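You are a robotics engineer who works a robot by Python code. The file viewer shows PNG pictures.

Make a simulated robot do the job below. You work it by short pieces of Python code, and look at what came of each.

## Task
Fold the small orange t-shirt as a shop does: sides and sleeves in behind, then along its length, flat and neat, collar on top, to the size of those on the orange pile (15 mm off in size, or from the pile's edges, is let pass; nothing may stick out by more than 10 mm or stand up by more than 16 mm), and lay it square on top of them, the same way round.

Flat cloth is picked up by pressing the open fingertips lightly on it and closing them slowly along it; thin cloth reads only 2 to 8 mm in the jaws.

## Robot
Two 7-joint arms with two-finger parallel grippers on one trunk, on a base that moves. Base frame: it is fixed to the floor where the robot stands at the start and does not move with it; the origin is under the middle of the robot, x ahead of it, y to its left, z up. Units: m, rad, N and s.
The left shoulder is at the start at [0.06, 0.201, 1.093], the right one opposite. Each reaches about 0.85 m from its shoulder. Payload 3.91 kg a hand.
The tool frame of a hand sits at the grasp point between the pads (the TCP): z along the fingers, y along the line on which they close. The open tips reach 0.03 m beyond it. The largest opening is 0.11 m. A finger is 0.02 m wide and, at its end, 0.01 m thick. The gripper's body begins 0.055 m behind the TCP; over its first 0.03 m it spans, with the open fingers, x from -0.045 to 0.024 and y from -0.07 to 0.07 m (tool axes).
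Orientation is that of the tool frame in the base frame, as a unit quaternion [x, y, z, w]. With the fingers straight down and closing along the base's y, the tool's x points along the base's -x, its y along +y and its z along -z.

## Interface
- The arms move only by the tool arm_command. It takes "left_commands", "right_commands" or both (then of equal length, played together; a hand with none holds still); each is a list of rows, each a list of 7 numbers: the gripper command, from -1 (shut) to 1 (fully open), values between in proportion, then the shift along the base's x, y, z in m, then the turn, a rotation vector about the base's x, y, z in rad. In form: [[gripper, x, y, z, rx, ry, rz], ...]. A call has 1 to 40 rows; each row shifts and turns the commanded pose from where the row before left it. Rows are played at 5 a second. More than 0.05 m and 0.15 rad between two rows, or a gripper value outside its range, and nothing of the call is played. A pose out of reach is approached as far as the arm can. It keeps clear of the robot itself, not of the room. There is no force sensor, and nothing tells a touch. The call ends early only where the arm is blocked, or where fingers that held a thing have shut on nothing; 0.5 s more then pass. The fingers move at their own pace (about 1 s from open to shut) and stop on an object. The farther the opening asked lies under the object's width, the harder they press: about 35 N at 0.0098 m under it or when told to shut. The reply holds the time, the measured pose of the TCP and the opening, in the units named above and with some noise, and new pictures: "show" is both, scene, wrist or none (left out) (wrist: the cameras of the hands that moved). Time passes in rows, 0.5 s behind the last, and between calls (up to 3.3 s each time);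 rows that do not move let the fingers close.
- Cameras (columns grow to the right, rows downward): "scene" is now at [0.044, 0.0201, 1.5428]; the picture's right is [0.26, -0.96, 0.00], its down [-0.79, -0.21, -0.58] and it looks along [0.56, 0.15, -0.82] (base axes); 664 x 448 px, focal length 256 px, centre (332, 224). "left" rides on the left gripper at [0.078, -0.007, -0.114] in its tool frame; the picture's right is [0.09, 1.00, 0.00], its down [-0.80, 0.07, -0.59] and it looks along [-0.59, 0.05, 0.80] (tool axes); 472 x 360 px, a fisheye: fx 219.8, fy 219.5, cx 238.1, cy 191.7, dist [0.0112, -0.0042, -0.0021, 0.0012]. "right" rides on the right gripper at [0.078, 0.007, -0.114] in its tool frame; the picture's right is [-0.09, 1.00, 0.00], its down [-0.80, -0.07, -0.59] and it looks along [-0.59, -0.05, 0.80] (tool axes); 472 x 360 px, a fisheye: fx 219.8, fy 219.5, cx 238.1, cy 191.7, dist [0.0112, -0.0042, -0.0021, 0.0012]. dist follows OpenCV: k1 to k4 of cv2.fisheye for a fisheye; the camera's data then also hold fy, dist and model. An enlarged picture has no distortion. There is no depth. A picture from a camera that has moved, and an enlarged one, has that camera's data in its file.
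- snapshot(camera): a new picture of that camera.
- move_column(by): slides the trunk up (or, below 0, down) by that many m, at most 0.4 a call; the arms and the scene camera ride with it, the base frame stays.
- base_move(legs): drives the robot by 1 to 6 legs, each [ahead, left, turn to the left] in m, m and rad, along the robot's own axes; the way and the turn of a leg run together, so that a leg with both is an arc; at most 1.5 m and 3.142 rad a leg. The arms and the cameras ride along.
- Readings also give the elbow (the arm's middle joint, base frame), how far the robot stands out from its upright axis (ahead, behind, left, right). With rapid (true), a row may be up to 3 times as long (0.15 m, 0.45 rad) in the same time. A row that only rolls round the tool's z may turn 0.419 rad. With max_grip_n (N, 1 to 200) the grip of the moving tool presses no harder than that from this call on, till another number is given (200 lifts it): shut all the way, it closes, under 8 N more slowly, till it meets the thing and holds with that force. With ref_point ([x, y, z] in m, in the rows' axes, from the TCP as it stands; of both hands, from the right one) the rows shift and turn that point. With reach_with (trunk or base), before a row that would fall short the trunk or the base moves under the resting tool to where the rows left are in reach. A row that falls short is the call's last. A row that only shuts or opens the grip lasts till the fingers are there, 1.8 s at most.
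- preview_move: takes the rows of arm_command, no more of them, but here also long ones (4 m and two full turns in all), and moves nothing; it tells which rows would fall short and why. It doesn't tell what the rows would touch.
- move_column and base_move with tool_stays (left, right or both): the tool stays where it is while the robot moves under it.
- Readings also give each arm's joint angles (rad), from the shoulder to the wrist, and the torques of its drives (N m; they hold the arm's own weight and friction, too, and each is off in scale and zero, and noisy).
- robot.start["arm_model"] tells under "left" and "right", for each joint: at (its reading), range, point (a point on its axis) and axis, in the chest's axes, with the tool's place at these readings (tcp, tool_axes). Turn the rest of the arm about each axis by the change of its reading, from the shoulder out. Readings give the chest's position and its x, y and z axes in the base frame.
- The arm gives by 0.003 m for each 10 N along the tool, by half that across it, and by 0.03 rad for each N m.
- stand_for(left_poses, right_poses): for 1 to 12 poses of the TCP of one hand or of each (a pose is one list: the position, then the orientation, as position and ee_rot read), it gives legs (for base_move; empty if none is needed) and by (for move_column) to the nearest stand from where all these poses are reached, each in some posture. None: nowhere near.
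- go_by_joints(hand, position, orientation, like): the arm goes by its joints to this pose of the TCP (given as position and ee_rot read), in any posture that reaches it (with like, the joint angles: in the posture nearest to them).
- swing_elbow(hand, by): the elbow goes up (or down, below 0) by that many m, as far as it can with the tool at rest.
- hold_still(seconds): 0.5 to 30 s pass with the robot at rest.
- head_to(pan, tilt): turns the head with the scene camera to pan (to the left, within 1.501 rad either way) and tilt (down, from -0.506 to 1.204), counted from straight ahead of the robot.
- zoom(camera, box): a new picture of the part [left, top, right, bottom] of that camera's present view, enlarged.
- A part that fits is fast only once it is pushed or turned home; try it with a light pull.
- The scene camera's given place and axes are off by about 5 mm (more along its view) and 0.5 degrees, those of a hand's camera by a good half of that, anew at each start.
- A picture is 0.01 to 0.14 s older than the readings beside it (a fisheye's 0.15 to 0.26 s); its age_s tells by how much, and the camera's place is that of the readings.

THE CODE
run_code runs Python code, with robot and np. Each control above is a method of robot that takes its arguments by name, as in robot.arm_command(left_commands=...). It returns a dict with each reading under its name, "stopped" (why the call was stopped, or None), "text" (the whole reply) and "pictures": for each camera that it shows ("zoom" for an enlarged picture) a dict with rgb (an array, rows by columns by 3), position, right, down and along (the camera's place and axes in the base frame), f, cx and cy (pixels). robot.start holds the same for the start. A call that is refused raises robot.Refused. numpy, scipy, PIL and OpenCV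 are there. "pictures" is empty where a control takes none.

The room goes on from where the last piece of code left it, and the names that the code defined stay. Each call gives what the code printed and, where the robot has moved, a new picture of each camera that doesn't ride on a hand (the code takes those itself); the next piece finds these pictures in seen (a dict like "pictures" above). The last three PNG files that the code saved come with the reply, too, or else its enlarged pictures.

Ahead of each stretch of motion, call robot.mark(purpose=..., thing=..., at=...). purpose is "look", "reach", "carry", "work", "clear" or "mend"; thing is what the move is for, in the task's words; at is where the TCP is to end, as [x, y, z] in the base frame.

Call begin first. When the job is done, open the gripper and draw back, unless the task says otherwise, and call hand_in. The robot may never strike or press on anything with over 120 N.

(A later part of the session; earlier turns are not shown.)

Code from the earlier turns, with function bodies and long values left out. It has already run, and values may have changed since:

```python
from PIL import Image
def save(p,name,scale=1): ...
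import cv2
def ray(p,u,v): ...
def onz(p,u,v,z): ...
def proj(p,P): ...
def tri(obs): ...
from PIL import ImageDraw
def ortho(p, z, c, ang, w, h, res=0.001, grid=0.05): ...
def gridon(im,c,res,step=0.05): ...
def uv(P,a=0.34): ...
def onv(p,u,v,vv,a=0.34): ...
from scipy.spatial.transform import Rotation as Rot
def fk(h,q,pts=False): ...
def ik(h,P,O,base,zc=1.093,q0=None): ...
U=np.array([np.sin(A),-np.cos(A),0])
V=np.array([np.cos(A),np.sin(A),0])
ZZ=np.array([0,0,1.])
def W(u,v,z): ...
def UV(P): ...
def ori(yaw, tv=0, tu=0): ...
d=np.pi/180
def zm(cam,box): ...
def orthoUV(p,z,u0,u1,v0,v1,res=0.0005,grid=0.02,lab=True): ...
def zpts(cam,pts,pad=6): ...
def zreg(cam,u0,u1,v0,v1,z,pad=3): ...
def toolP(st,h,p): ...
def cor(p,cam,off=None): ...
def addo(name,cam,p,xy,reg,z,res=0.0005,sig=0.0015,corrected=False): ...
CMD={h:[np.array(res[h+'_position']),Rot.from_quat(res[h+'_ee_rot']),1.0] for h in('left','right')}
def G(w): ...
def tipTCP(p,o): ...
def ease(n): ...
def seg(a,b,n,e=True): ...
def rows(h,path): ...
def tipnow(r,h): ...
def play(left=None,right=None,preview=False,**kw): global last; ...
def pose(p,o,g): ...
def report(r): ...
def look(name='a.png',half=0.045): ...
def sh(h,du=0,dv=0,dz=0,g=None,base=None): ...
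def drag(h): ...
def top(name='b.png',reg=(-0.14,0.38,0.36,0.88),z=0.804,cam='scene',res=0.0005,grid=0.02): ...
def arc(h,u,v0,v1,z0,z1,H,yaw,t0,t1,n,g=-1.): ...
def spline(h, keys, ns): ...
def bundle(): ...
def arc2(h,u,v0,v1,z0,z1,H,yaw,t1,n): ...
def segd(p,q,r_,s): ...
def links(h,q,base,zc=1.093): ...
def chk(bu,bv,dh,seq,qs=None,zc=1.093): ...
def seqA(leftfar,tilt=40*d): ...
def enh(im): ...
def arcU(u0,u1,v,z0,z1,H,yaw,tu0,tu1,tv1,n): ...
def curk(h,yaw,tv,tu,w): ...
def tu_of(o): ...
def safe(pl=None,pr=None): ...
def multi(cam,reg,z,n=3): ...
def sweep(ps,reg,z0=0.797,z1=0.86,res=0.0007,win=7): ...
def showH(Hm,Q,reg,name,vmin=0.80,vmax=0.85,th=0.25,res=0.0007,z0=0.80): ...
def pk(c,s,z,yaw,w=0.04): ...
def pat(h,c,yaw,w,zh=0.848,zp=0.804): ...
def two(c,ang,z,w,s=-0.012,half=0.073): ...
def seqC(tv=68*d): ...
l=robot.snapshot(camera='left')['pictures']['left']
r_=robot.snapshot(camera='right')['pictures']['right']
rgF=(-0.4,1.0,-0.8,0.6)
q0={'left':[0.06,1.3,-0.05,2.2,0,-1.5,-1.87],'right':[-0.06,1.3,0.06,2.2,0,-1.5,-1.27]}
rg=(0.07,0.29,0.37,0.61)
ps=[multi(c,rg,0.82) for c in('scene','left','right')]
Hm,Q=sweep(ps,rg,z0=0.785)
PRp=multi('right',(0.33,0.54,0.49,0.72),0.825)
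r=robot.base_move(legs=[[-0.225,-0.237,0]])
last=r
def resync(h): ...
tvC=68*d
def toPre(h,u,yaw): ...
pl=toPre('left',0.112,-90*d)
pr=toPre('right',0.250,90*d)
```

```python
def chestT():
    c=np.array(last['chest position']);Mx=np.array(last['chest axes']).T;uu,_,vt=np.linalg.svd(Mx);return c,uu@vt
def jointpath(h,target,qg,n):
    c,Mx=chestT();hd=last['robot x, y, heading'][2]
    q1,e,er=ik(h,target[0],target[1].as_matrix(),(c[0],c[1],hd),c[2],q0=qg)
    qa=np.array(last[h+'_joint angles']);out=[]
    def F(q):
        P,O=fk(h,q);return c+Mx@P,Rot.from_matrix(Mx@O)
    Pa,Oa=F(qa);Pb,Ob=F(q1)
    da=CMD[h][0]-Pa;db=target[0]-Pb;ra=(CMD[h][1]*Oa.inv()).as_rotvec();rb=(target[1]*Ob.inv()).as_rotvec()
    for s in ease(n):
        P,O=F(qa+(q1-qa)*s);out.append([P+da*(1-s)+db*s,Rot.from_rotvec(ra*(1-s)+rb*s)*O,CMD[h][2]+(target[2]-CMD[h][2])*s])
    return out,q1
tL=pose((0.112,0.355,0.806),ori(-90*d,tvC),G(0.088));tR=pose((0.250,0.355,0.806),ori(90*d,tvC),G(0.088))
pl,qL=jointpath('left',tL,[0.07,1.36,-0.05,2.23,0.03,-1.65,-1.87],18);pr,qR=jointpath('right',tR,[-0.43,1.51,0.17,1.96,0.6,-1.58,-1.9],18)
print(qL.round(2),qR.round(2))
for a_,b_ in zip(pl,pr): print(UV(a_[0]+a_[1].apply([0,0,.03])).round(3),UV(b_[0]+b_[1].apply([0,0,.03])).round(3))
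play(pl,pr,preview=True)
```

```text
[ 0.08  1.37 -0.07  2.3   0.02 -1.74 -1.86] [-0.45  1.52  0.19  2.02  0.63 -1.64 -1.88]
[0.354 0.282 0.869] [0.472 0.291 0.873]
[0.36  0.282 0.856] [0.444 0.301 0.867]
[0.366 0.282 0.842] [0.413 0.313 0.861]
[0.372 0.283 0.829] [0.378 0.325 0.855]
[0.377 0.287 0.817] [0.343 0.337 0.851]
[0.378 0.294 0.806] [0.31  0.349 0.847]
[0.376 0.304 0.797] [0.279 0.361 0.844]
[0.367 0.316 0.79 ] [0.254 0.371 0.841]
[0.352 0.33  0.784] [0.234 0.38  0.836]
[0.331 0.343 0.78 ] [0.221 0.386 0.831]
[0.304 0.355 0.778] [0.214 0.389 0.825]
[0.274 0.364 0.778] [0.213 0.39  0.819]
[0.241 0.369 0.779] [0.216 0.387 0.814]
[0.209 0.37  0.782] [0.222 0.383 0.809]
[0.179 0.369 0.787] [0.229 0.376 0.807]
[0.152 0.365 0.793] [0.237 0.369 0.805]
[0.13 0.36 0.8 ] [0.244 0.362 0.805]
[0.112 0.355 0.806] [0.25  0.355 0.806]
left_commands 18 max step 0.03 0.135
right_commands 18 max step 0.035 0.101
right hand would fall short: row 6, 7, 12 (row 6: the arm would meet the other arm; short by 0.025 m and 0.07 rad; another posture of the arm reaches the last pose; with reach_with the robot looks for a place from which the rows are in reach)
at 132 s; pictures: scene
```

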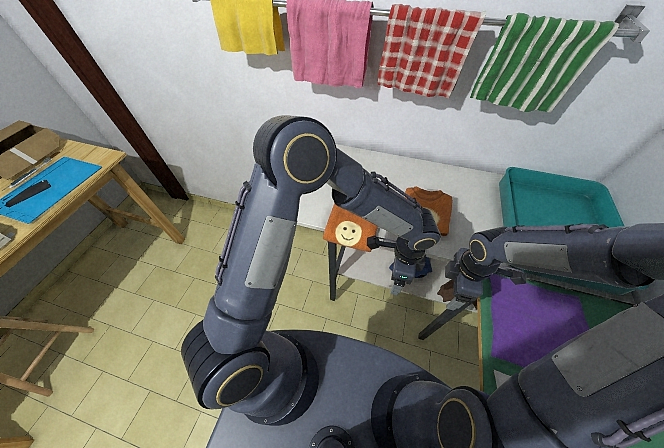

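```python
def pathL(u_mid,tu_mid):
    k=[curk('left',-90*d,0,0,0.088),(0.19,0.29,0.875,-90*d,6*d,tu_mid*0.5,0.088),(u_mid,0.30,0.86,-90*d,28*d,tu_mid,0.088),(0.5*(u_mid+0.112),0.335,0.825,-90*d,56*d,tu_mid*0.4,0.088),(0.112,0.355,0.806,-90*d,tvC,0,0.088)]
    return spline('left',k,[5,6,6,4])
def pathR(u_mid,tu_mid):
    k=[curk('right',90*d,0,0,0.088),(u_mid,0.30,0.875,90*d,22*d,tu_mid,0.088),(u_mid-0.06,0.32,0.86,90*d,50*d,tu_mid*0.7,0.088),(0.29,0.345,0.82,90*d,65*d,tu_mid*0.2,0.088),(0.250,0.355,0.806,90*d,tvC,0,0.088)]
    return spline('right',k,[5,6,6,4])
def simq(h,path):
    c,Mx=chestT();hd=last['robot x, y, heading'][2];q=np.array(last[h+'_joint angles']);o=[]
    for p in path:
        q,e,er=ik(h,p[0],p[1].as_matrix(),(c[0],c[1],hd),c[2],q0=q);o.append(q)
    return np.array(o)
for um,tm,ur,tr in((0.08,0,0.47,0),(0.08,8*d,0.45,-8*d),(0.10,12*d,0.45,-12*d)):
    pl=pathL(um,tm);pr=pathR(ur,tr);print(um,tm);play(pl,pr,preview=True)
    print(simq('left',pl)[[4,8,11,14,20]].round(2));print(simq('right',pr)[[2,4,7,10,20]].round(2))
```

```text
0.08 0
left_commands 21 max step 0.037 0.088
right_commands 21 max step 0.025 0.089
left hand would fall short: row 16, 17, 18, 19, 20, 21 (row 16: joint 5 at its end (1 is at the shoulder); short by 0.009 m and 0.07 rad; another posture of the arm reaches the last pose; with reach_with the robot looks for a place from which the rows are in reach)
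[[-0.31  0.67  0.07  2.1  -0.84  0.56 -0.46]
 [-0.21  0.55 -0.14  2.34 -1.8   0.3   0.24]
 [ 0.18  0.64  0.17  2.47 -2.55  0.67  0.8 ]
 [ 0.88  1.22  0.8   2.49 -2.81  1.35  0.32]
 [-1.    1.91 -0.77  2.3  -2.64  1.34  2.54]]
[[-0.19  0.48 -0.24  2.27 -0.96  0.29 -0.7 ]
 [-0.12  0.5  -0.12  2.36 -1.94  0.3   0.28]
 [ 0.11  0.67  0.2   2.49 -2.56  0.79  0.88]
 [ 0.05  0.97  0.22  2.51 -2.73  1.29  1.07]
 [-0.29  1.56  0.32  2.02 -2.63  1.74  1.12]]
0.08 0.13962634015954636
left_commands 21 max step 0.037 0.09
right_commands 21 max step 0.021 0.09
every row is in reach
[[-0.24  0.65  0.1   2.12 -0.82  0.5  -0.52]
 [-0.48  0.6  -0.58  2.35 -1.   -0.11 -0.6 ]
 [-0.6   0.84 -0.87  2.46 -0.64 -0.67 -0.95]
 [-0.58  1.18 -0.77  2.49 -0.22 -1.17 -1.1 ]
 [-0.54  1.56 -0.51  2.3   0.34 -1.61 -1.17]]
[[-0.03  0.46 -0.1   2.27 -0.78  0.25 -0.93]
 [-0.44  0.55 -0.54  2.36 -0.72 -0.12 -0.92]
 [-0.73  0.85 -0.76  2.49 -0.31 -0.67 -1.08]
 [-0.85  1.15 -0.65  2.51  0.08 -1.05 -1.1 ]
 [-1.13  1.57 -0.35  2.02  0.94 -1.1  -1.34]]
0.1 0.20943951023931956
left_commands 21 max step 0.039 0.092
right_commands 21 max step 0.021 0.098
every row is in reach
[[-0.2   0.64  0.12  2.13 -0.8   0.47 -0.56]
 [-0.38  0.58 -0.45  2.34 -0.96 -0.11 -0.66]
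 [-0.51  0.78 -0.74  2.46 -0.62 -0.65 -1.01]
 [-0.52  1.12 -0.69  2.49 -0.22 -1.16 -1.18]
 [-0.47  1.52 -0.47  2.3   0.31 -1.63 -1.25]]
[[ 0.1   0.45  0.    2.26 -0.69  0.24 -1.07]
 [-0.18  0.5  -0.31  2.35 -0.66 -0.09 -1.08]
 [-0.49  0.73 -0.56  2.49 -0.29 -0.65 -1.3 ]
 [-0.6   1.03 -0.48  2.51  0.05 -1.11 -1.33]
 [-0.88  1.51 -0.15  2.02  0.85 -1.32 -1.53]]
at 132 s; pictures: scene
```

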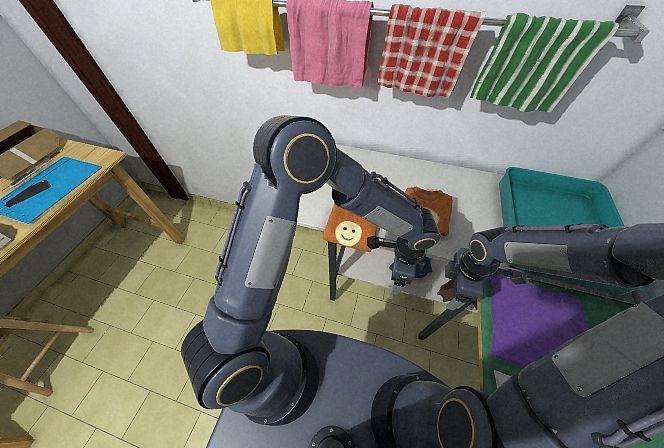

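```python
pl=pathL(0.10,15*d);pr=pathR(0.45,-12*d)
ext=[(0.181,0.429,0.805),(0.181,0.48,0.90),(0.181,0.50,0.98),(0.31,0.55,0.99),(0.436,0.60,0.99),(0.436,0.56,0.90),(0.436,0.545,0.85),(0.436,0.47,0.86)]
eL=[pose((u-0.069,v,z),ori(-90*d,tvC),-1) for u,v,z in ext];eR=[pose((u+0.069,v,z),ori(90*d,tvC),-1) for u,v,z in ext]
if safe(pl+eL,pr+eR):
    robot.mark(purpose='reach',thing='folded end of the orange t-shirt',at=list(pl[-1][0]))
    r=play(pl,pr);look(half=0.11);save(zreg('scene',0.05,0.56,0.33,0.73,0.81),'b.png',1.6)
```

```text
every row is in reach
t 137.6 stopped None
left tip [0.1115 0.3539 0.8078] err mm [-0.5 -1.1  1.8] rot 0.001 open 0.0882 q [-0.326, 1.452, -0.363, 2.314, 0.239, -1.686, -1.421] tau [-6.58, -9.93, -0.73, 2.0, 0.21, -0.73, -0.03] elb [0.16 0.28 1.17]
right tip [0.249  0.354  0.8071] err mm [-0.9 -1.   1.2] rot 0.007 open 0.0879 q [-1.021, 1.524, -0.258, 2.035, 0.897, -1.206, -1.426] tau [-2.69, -18.14, -1.12, -0.35, 0.15, -0.74, 0.04] elb [0.21 0.14 1.21]
chest [ 0.271 -0.093  1.092]
at 138 s; pictures: scene, a.png, b.png
```

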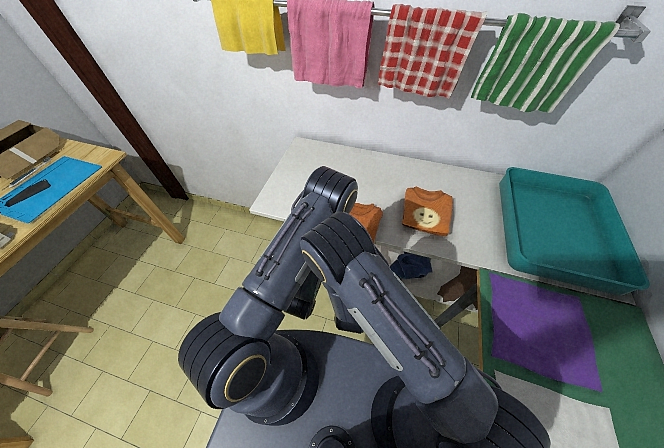

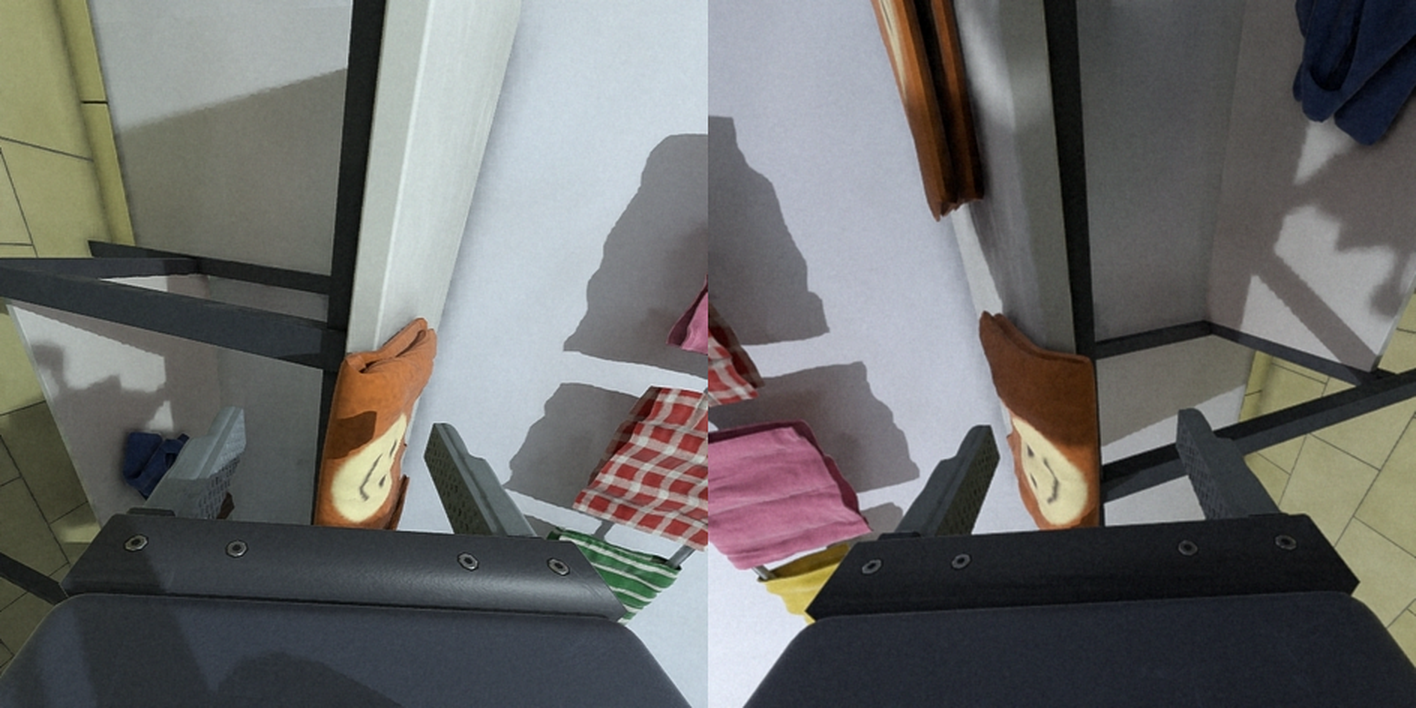

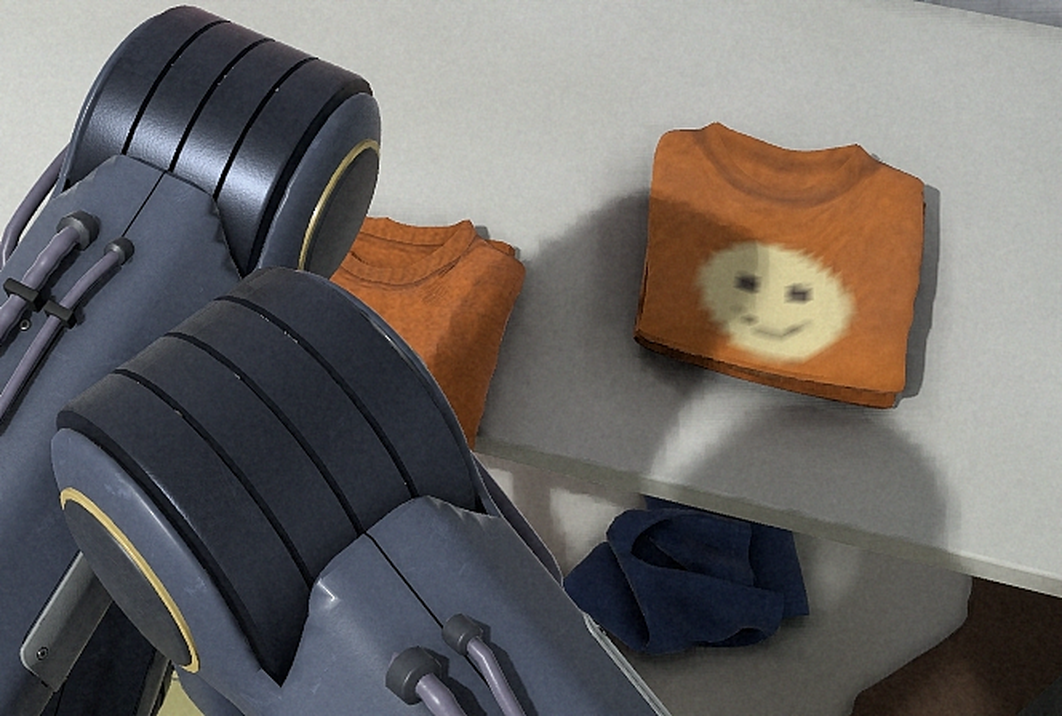

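```python
def plane(p,o,ax,ay,a0,a1,b0,b1,res=0.0003,grid=0.01):
    Wd=int((a1-a0)/res);H=int((b1-b0)/res);aa,bb=np.meshgrid(a0+np.arange(Wd)*res,b1-np.arange(H)*res)
    m=proj(p,o+aa[...,None]*ax+bb[...,None]*ay).astype(np.float32);I=Image.fromarray(cv2.remap(p['rgb'],m[...,0],m[...,1],cv2.INTER_CUBIC));dr=ImageDraw.Draw(I,'RGBA')
    for v in np.arange(np.ceil(b0/grid-1e-6)*grid,b1,grid):
        y=(b1-v)/res;dr.line([(0,y),(Wd,y)],fill=(0,0,255,55));dr.text((2,y),'%.2f'%v,fill=(0,0,255,255))
    for u in np.arange(np.ceil(a0/grid-1e-6)*grid,a1,grid):
        x=(u-a0)/res;dr.line([(x,0),(x,H)],fill=(0,0,255,55));dr.text((x+2,2),'%.2f'%u,fill=(0,0,255,255))
    return np.array(I)
pa=cor(zpts('left',[W(0.094,v,z) for v in(0.37,0.58) for z in(0.77,0.85)]),'left');pb=cor(zpts('right',[W(0.27,v,z) for v in(0.37,0.58) for z in(0.77,0.85)]),'right')
pc=cor(zpts('right',[W(u,0.51,z) for u in(0.34,0.53) for z in(0.79,0.85)]),'right')
print(UV(pa['position']),UV(pb['position']))
save(np.vstack([plane(pa,U*0.094,V,ZZ,0.37,0.58,0.77,0.85,res=0.00022),plane(pb,U*0.27,V,ZZ,0.37,0.58,0.77,0.85,res=0.00022),plane(pc,V*0.51,U,ZZ,0.33,0.54,0.79,0.85,res=0.00022)[:,:954]]) ,'a.png')
PP2=multi('scene',(0.33,0.55,0.49,0.73),0.82);save(orthoUV(PP2,0.828,0.33,0.55,0.49,0.73,res=0.0003,grid=0.01),'b.png')
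```

```text
[0.03275117 0.21929573 0.85277793] [0.32998859 0.21820811 0.85316848]
at 138 s; pictures: a.png, b.png
```

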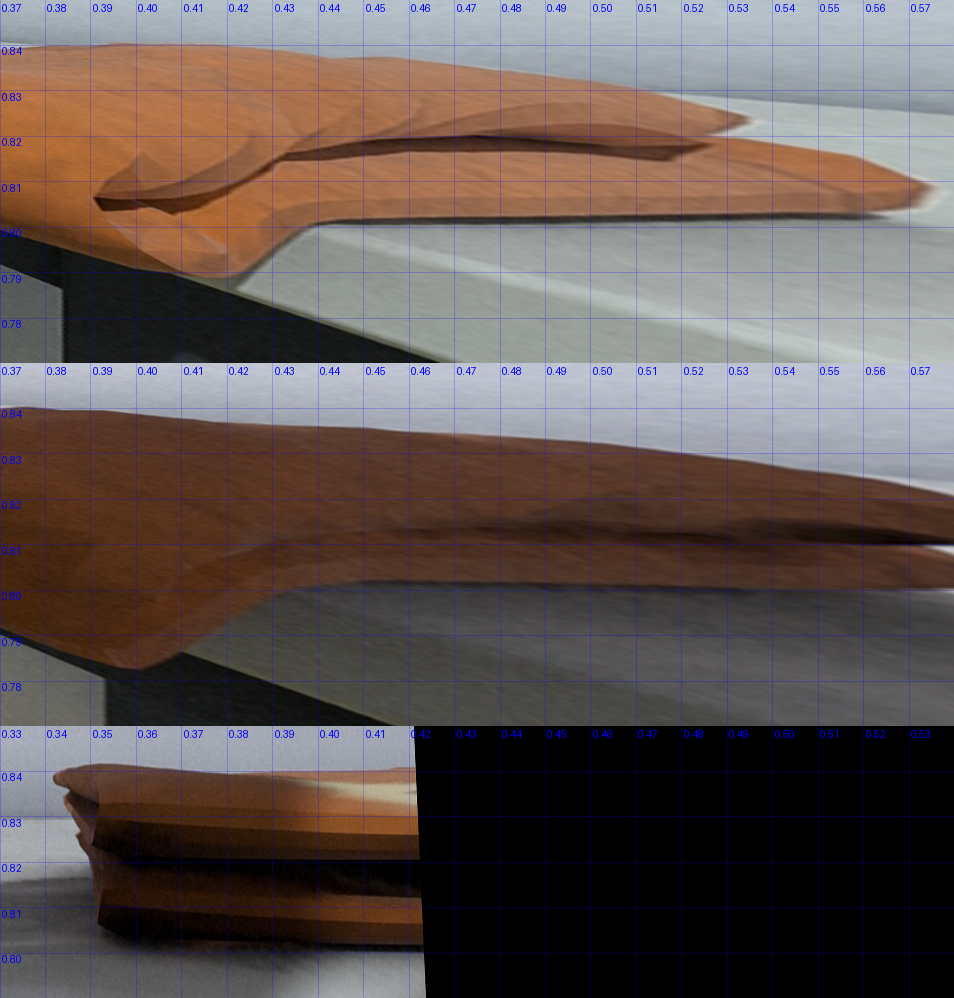

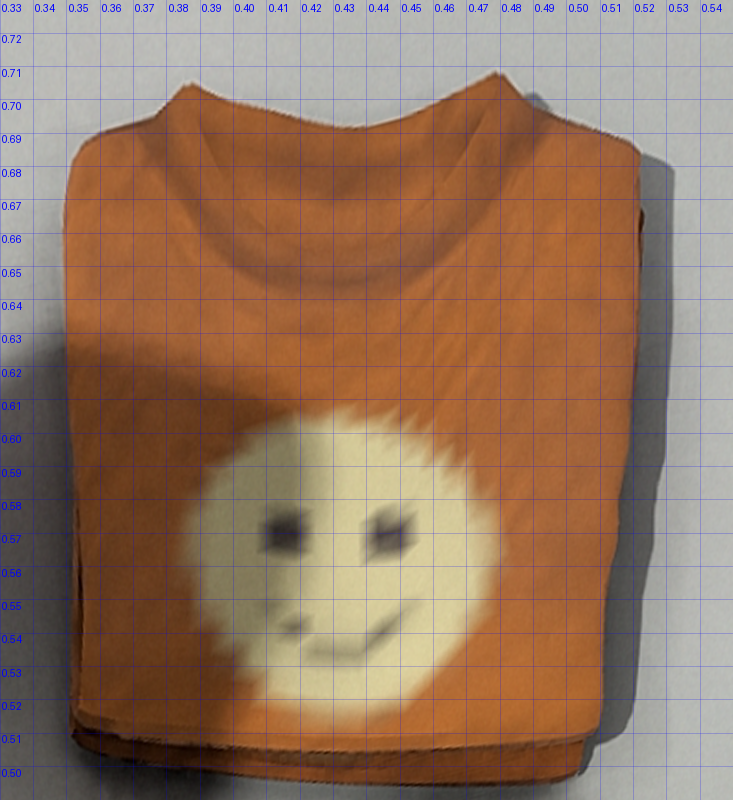

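```python
oCL=ori(-90*d,tvC);oCR=ori(90*d,tvC)
a=pose((0.1125,0.4305,0.8055),oCL,G(0.080));b=pose((0.2505,0.4275,0.8055),oCR,G(0.080))
pl=seg(CMD['left'],a,6);pr=seg(CMD['right'],b,6)
ws=(0.068,0.056,0.044,0.033,0.023,0.014,0,0)
pl+=[sh('left',g=G(w),base=a,dz=0.0001*(i+1)) for i,w in enumerate(ws)];pr+=[sh('right',g=G(w),base=b,dz=0.0001*(i+1)) for i,w in enumerate(ws)]
if safe(pl,pr):
    robot.mark(purpose='reach',thing='folded end of the orange t-shirt',at=list(a[0]))
    r=play(pl,pr,max_grip_n=25);look(half=0.07)
```

```text
every row is in reach
t 148.2 stopped None
left tip [0.1121 0.4294 0.8084] err mm [-0.4 -1.1  2.1] rot 0.004 open 0.0078 q [-0.309, 1.333, -0.393, 2.129, 0.173, -1.405, -1.492] tau [-6.53, -11.01, -1.32, 0.98, 0.14, -0.59, 0.03] elb [0.14 0.28 1.2 ]
right tip [0.2494 0.4265 0.8071] err mm [-1.  -1.1  0.6] rot 0.007 open 0.0087 q [-0.922, 1.511, -0.37, 1.88, 0.789, -1.073, -1.485] tau [-3.84, -18.7, -0.89, -0.91, 0.03, -0.42, -0.04] elb [0.23 0.17 1.2 ]
chest [ 0.271 -0.093  1.092]
at 149 s; pictures: scene, a.png
```

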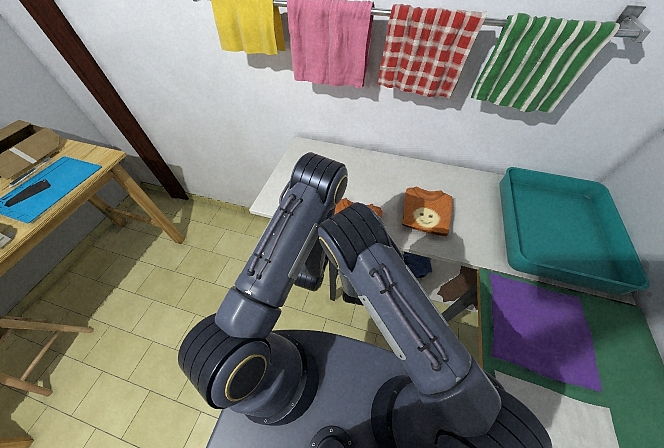

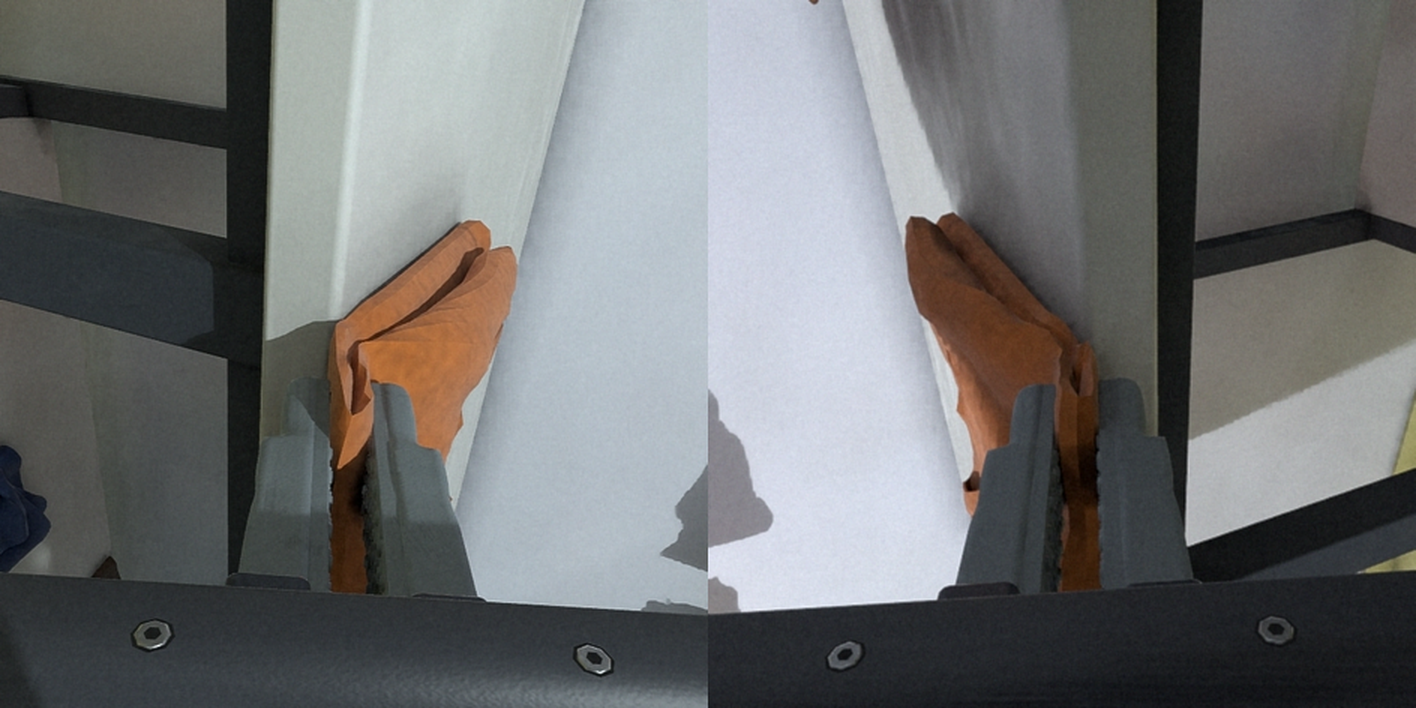

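```python
def both(keys,ns,w=0.0):
    # keys: (u_mid,v,z,tv[,w]) ; hands keep their spacing and stagger
    kl=[(k[0]-0.069,k[1]+0.0015,k[2],-90*d,k[3],0,k[4] if len(k)>4 else w) for k in keys];kr=[(k[0]+0.069,k[1]-0.0015,k[2],90*d,k[3],0,k[4] if len(k)>4 else w) for k in keys]
    return spline('left',kl,ns),spline('right',kr,ns)
keys=[(0.1815,0.429,0.8063,tvC),(0.1815,0.442,0.865,66*d),(0.1815,0.485,0.935,64*d),(0.19,0.535,0.985,63*d),(0.26,0.59,1.005,63*d)]
pl,pr=both(keys,[5,5,5,5])
if safe(pl,pr):
    robot.mark(purpose='carry',thing='folded orange t-shirt',at=list(W(0.364,0.52,0.86)))
    r=play(pl,pr)
    save(np.hstack([zpts(h,[W(u,v,z) for u in(0.17,0.35) for v in(0.53,0.68) for z in(0.8,1.02)])['rgb'] for h in('left','right')]),'a.png',1.6)
    save(zpts('scene',[W(u,v,z) for u in(0.15,0.55) for v in(0.5,0.72) for z in(0.8,1.02)]),'b.png',1.5)
```

```text
every row is in reach
t 154.1 stopped None
left tip [0.1907 0.5902 1.0064] err mm [-0.5 -1.3  1.4] rot 0.006 open 0.0078 q [-0.716, 0.925, -0.627, 1.695, 0.471, -0.37, -1.751] tau [-6.53, -12.16, -2.11, -3.34, -0.16, -0.84, 0.05] elb [0.17 0.17 1.34]
right tip [0.3286 0.5878 1.0053] err mm [-0.3 -0.7  0.3] rot 0.004 open 0.0084 q [-0.723, 0.937, -0.56, 1.67, 0.66, -0.387, -1.937] tau [-5.31, -18.66, -0.95, -6.75, -0.15, -0.82, -0.03] elb [0.37 0.17 1.34]
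chest [ 0.271 -0.093  1.092]
at 155 s; pictures: scene, a.png, b.png
```

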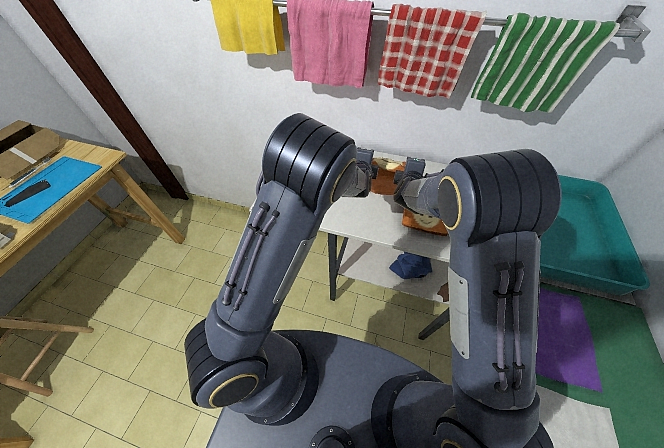

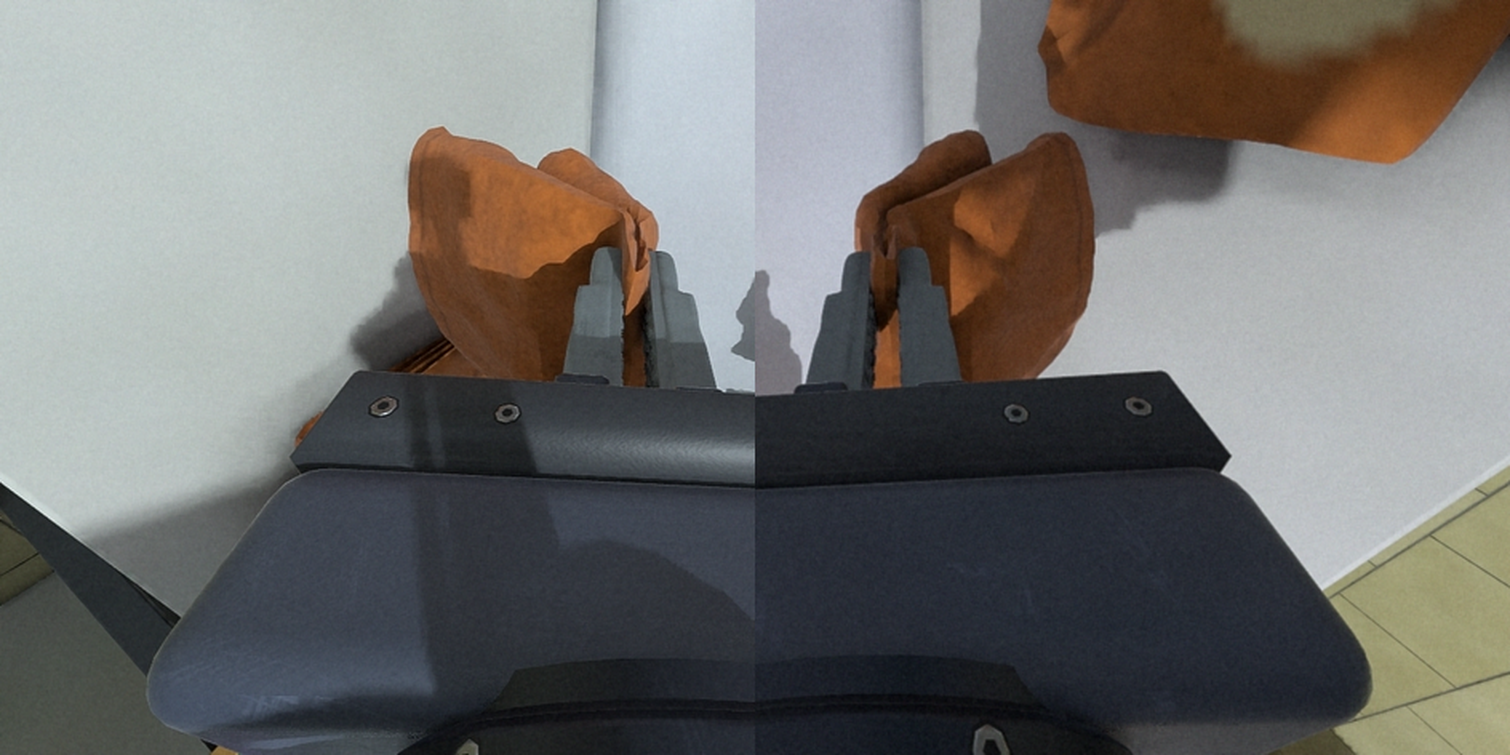

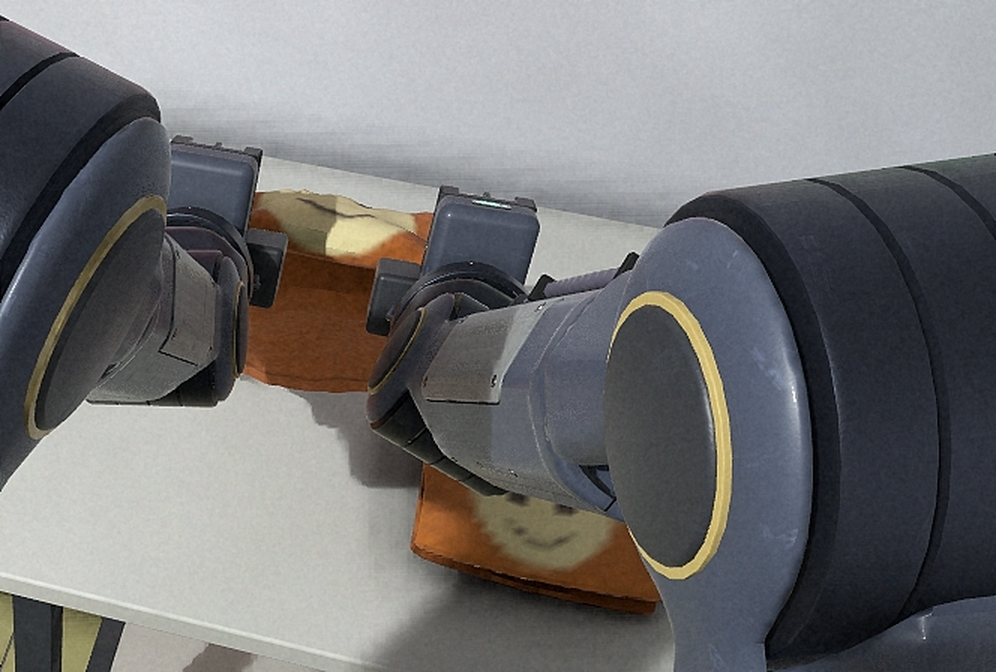

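```python
pa=cor(zpts('left',[W(0.175,v,z) for v in(0.53,0.70) for z in(0.82,1.04)]),'left');pb=cor(zpts('right',[W(0.347,v,z) for v in(0.53,0.70) for z in(0.82,1.04)]),'right')
print(UV(pa['position']),UV(pb['position']))
save(np.hstack([plane(pa,U*0.175,V,ZZ,0.53,0.72,0.82,1.04,res=0.0003),plane(pb,U*0.347,V,ZZ,0.53,0.72,0.82,1.04,res=0.0003)]),'a.png')
pc=cor(zpts('scene',[W(u,0.6,z) for u in(0.16,0.36) for z in(0.82,1.04)]),'scene')
save(np.hstack([plane(p,V*0.60,U,ZZ,0.15,0.37,0.82,1.04,res=0.0004) for p in(pa,pc,pb)]),'b.png')
```

```text
[0.11153057 0.45981961 1.06243392] [0.40961984 0.45621046 1.06208242]
at 155 s; pictures: a.png, b.png
```

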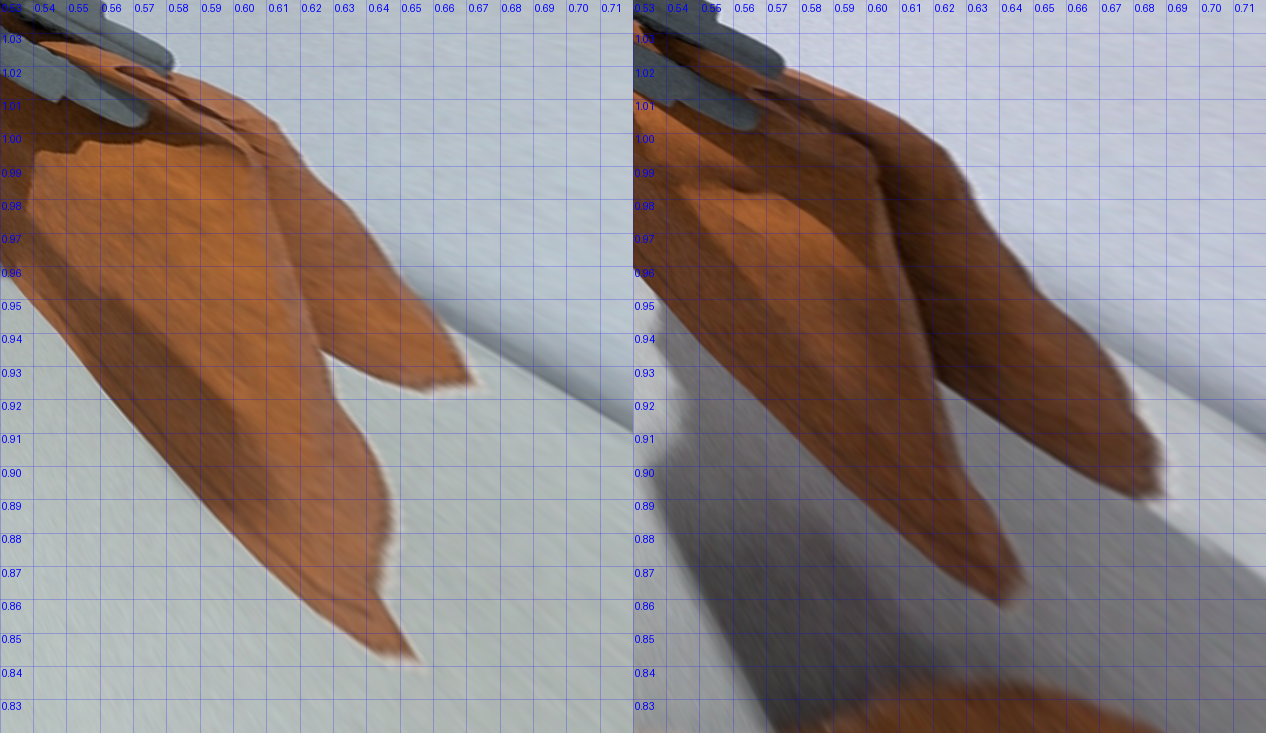

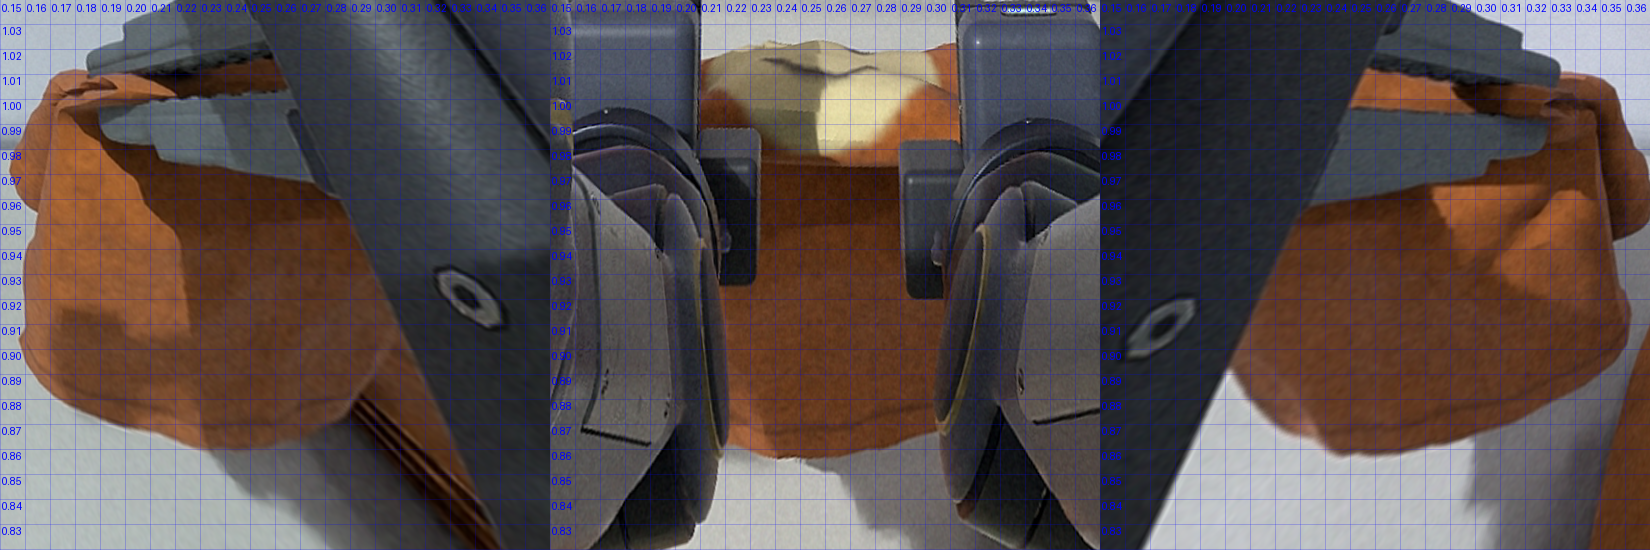

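```python
uP=0.4315
keys=[(0.26,0.59,1.005,63*d),(0.38,0.66,1.006,66*d),(uP,0.688,0.998,68*d),(uP,0.668,0.968,68*d),(uP,0.628,0.940,68*d)]
pl,pr=both(keys,[6,6,5,5])
keys2=[(uP,0.628,0.940,68*d),(uP,0.587,0.903,68*d),(uP,0.559,0.872,68*d),(uP,0.547,0.856,68*d)]
pl2,pr2=both(keys2,[5,4,4])
if safe(pl+pl2,pr+pr2):
    robot.mark(purpose='carry',thing='folded orange t-shirt',at=list(pl2[-1][0]))
    r=play(pl,pr)
    save(np.hstack([zpts(h,[W(u,v,z) for u in(0.34,0.52) for v in(0.56,0.76) for z in(0.8,0.95)])['rgb'] for h in('left','right')]),'a.png',1.6)
    pa=cor(zpts('left',[W(0.345,v,z) for v in(0.56,0.78) for z in(0.79,0.97)]),'left');pb=cor(zpts('right',[W(0.519,v,z) for v in(0.56,0.78) for z in(0.79,0.97)]),'right')
    save(np.hstack([plane(pa,U*0.345,V,ZZ,0.56,0.78,0.79,0.97,res=0.0003),plane(pb,U*0.519,V,ZZ,0.56,0.78,0.79,0.97,res=0.0003)]),'b.png')
```

```text
every row is in reach
t 160.2 stopped None
left tip [0.3623 0.6282 0.9419] err mm [-0.2 -1.3  1.9] rot 0.002 open 0.0078 q [-1.08, 1.686, -1.204, 1.216, 1.08, -0.028, -1.477] tau [-7.18, -15.57, -8.09, -1.37, -0.11, -0.83, -0.01] elb [0.36 0.12 1.16]
right tip [0.5001 0.6252 0.9407] err mm [-0.3 -1.2  0.8] rot 0.006 open 0.0084 q [-0.035, 0.916, -0.194, 1.63, -0.01, -0.599, -1.778] tau [-6.37, -21.51, 0.94, -5.75, -0.16, -0.85, -0.03] elb [0.54 0.23 1.29]
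chest [ 0.273 -0.093  1.092]
at 161 s; pictures: scene, a.png, b.png
```

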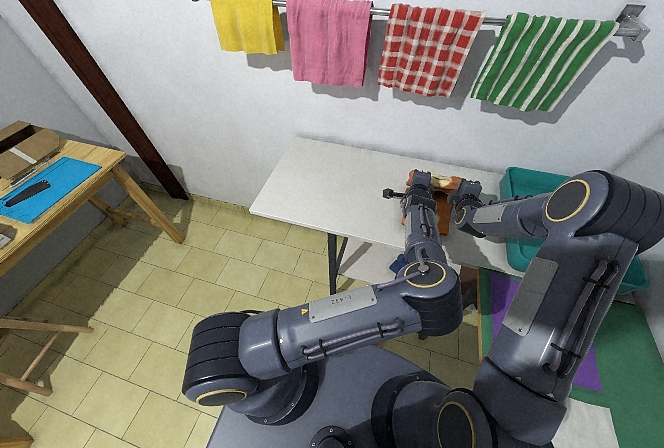

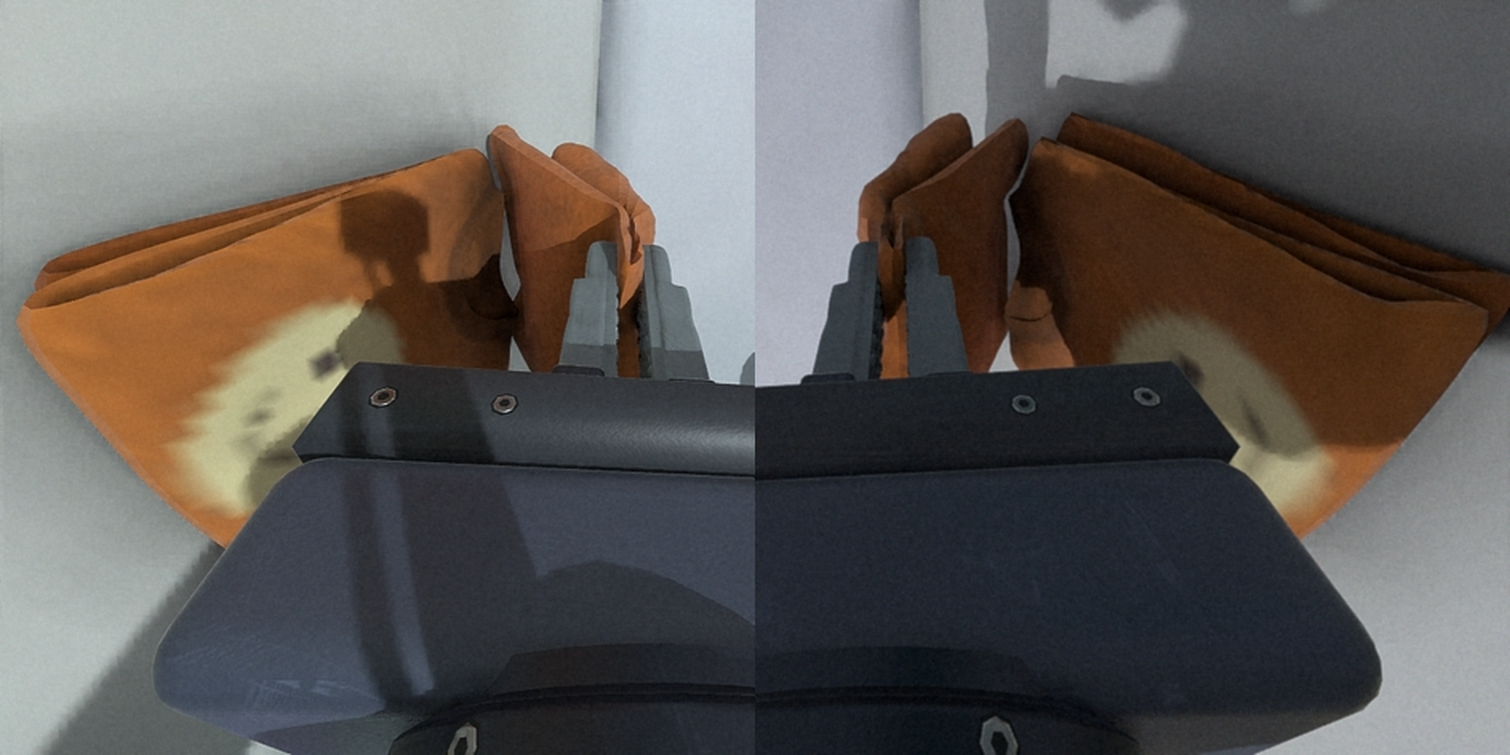

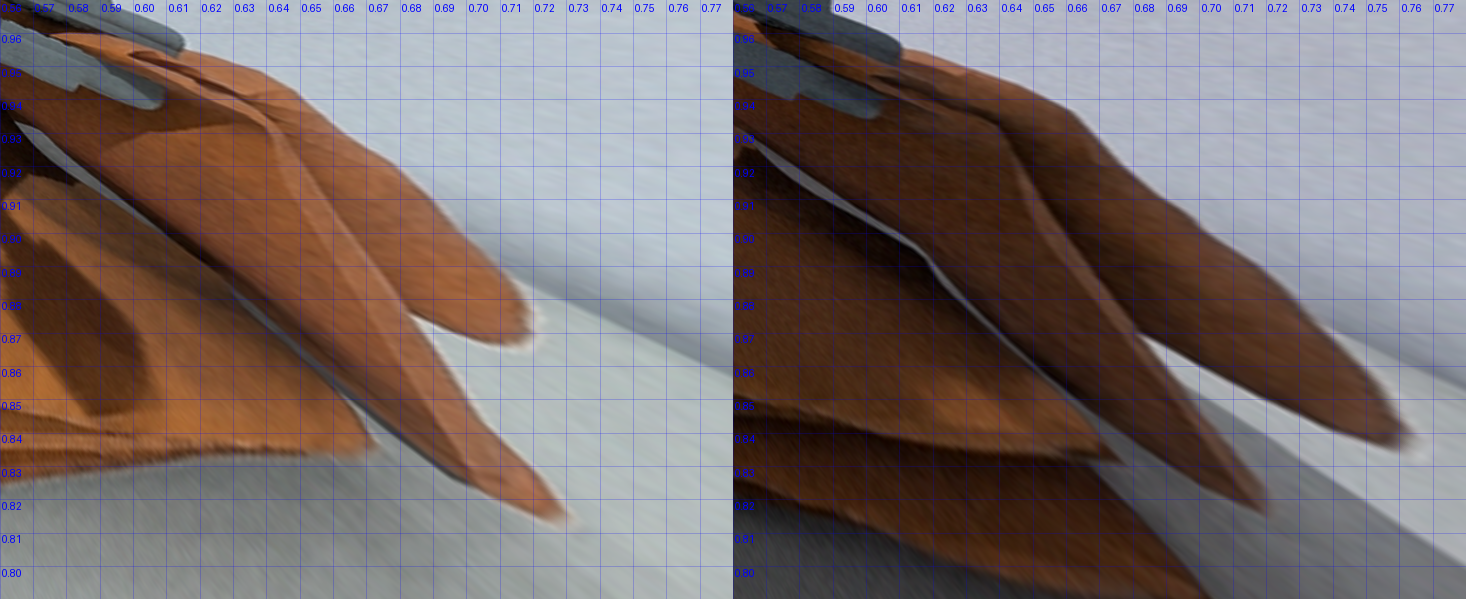

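```python
r=play(pl2,pr2)
save(np.hstack([zpts(h,[W(u,v,z) for u in(0.34,0.52) for v in(0.5,0.72) for z in(0.8,0.88)])['rgb'] for h in('left','right')]),'a.png',1.7)
PQ=multi('scene',(0.31,0.56,0.47,0.75),0.84);save(orthoUV(PQ,0.85,0.31,0.56,0.47,0.75,res=0.0003,grid=0.01),'b.png')
```

```text
t 163.4 stopped None
left tip [0.3622 0.5474 0.8577] err mm [-0.2 -1.1  1.7] rot 0.002 open 0.0078 q [-1.166, 1.703, -0.92, 1.449, 1.035, -0.353, -1.44] tau [-5.54, -14.31, -7.33, -1.01, -0.03, -0.83, 0.05] elb [0.38 0.1  1.16]
right tip [0.5006 0.5442 0.8569] err mm [ 0.2 -1.3  0.8] rot 0.004 open 0.0084 q [0.052, 1.044, -0.187, 1.857, -0.086, -0.974, -1.751] tau [-5.73, -19.95, 0.94, -3.36, -0.09, -0.85, -0.01] elb [0.55 0.26 1.25]
chest [ 0.273 -0.093  1.092]
at 163 s; pictures: scene, a.png, b.png
```

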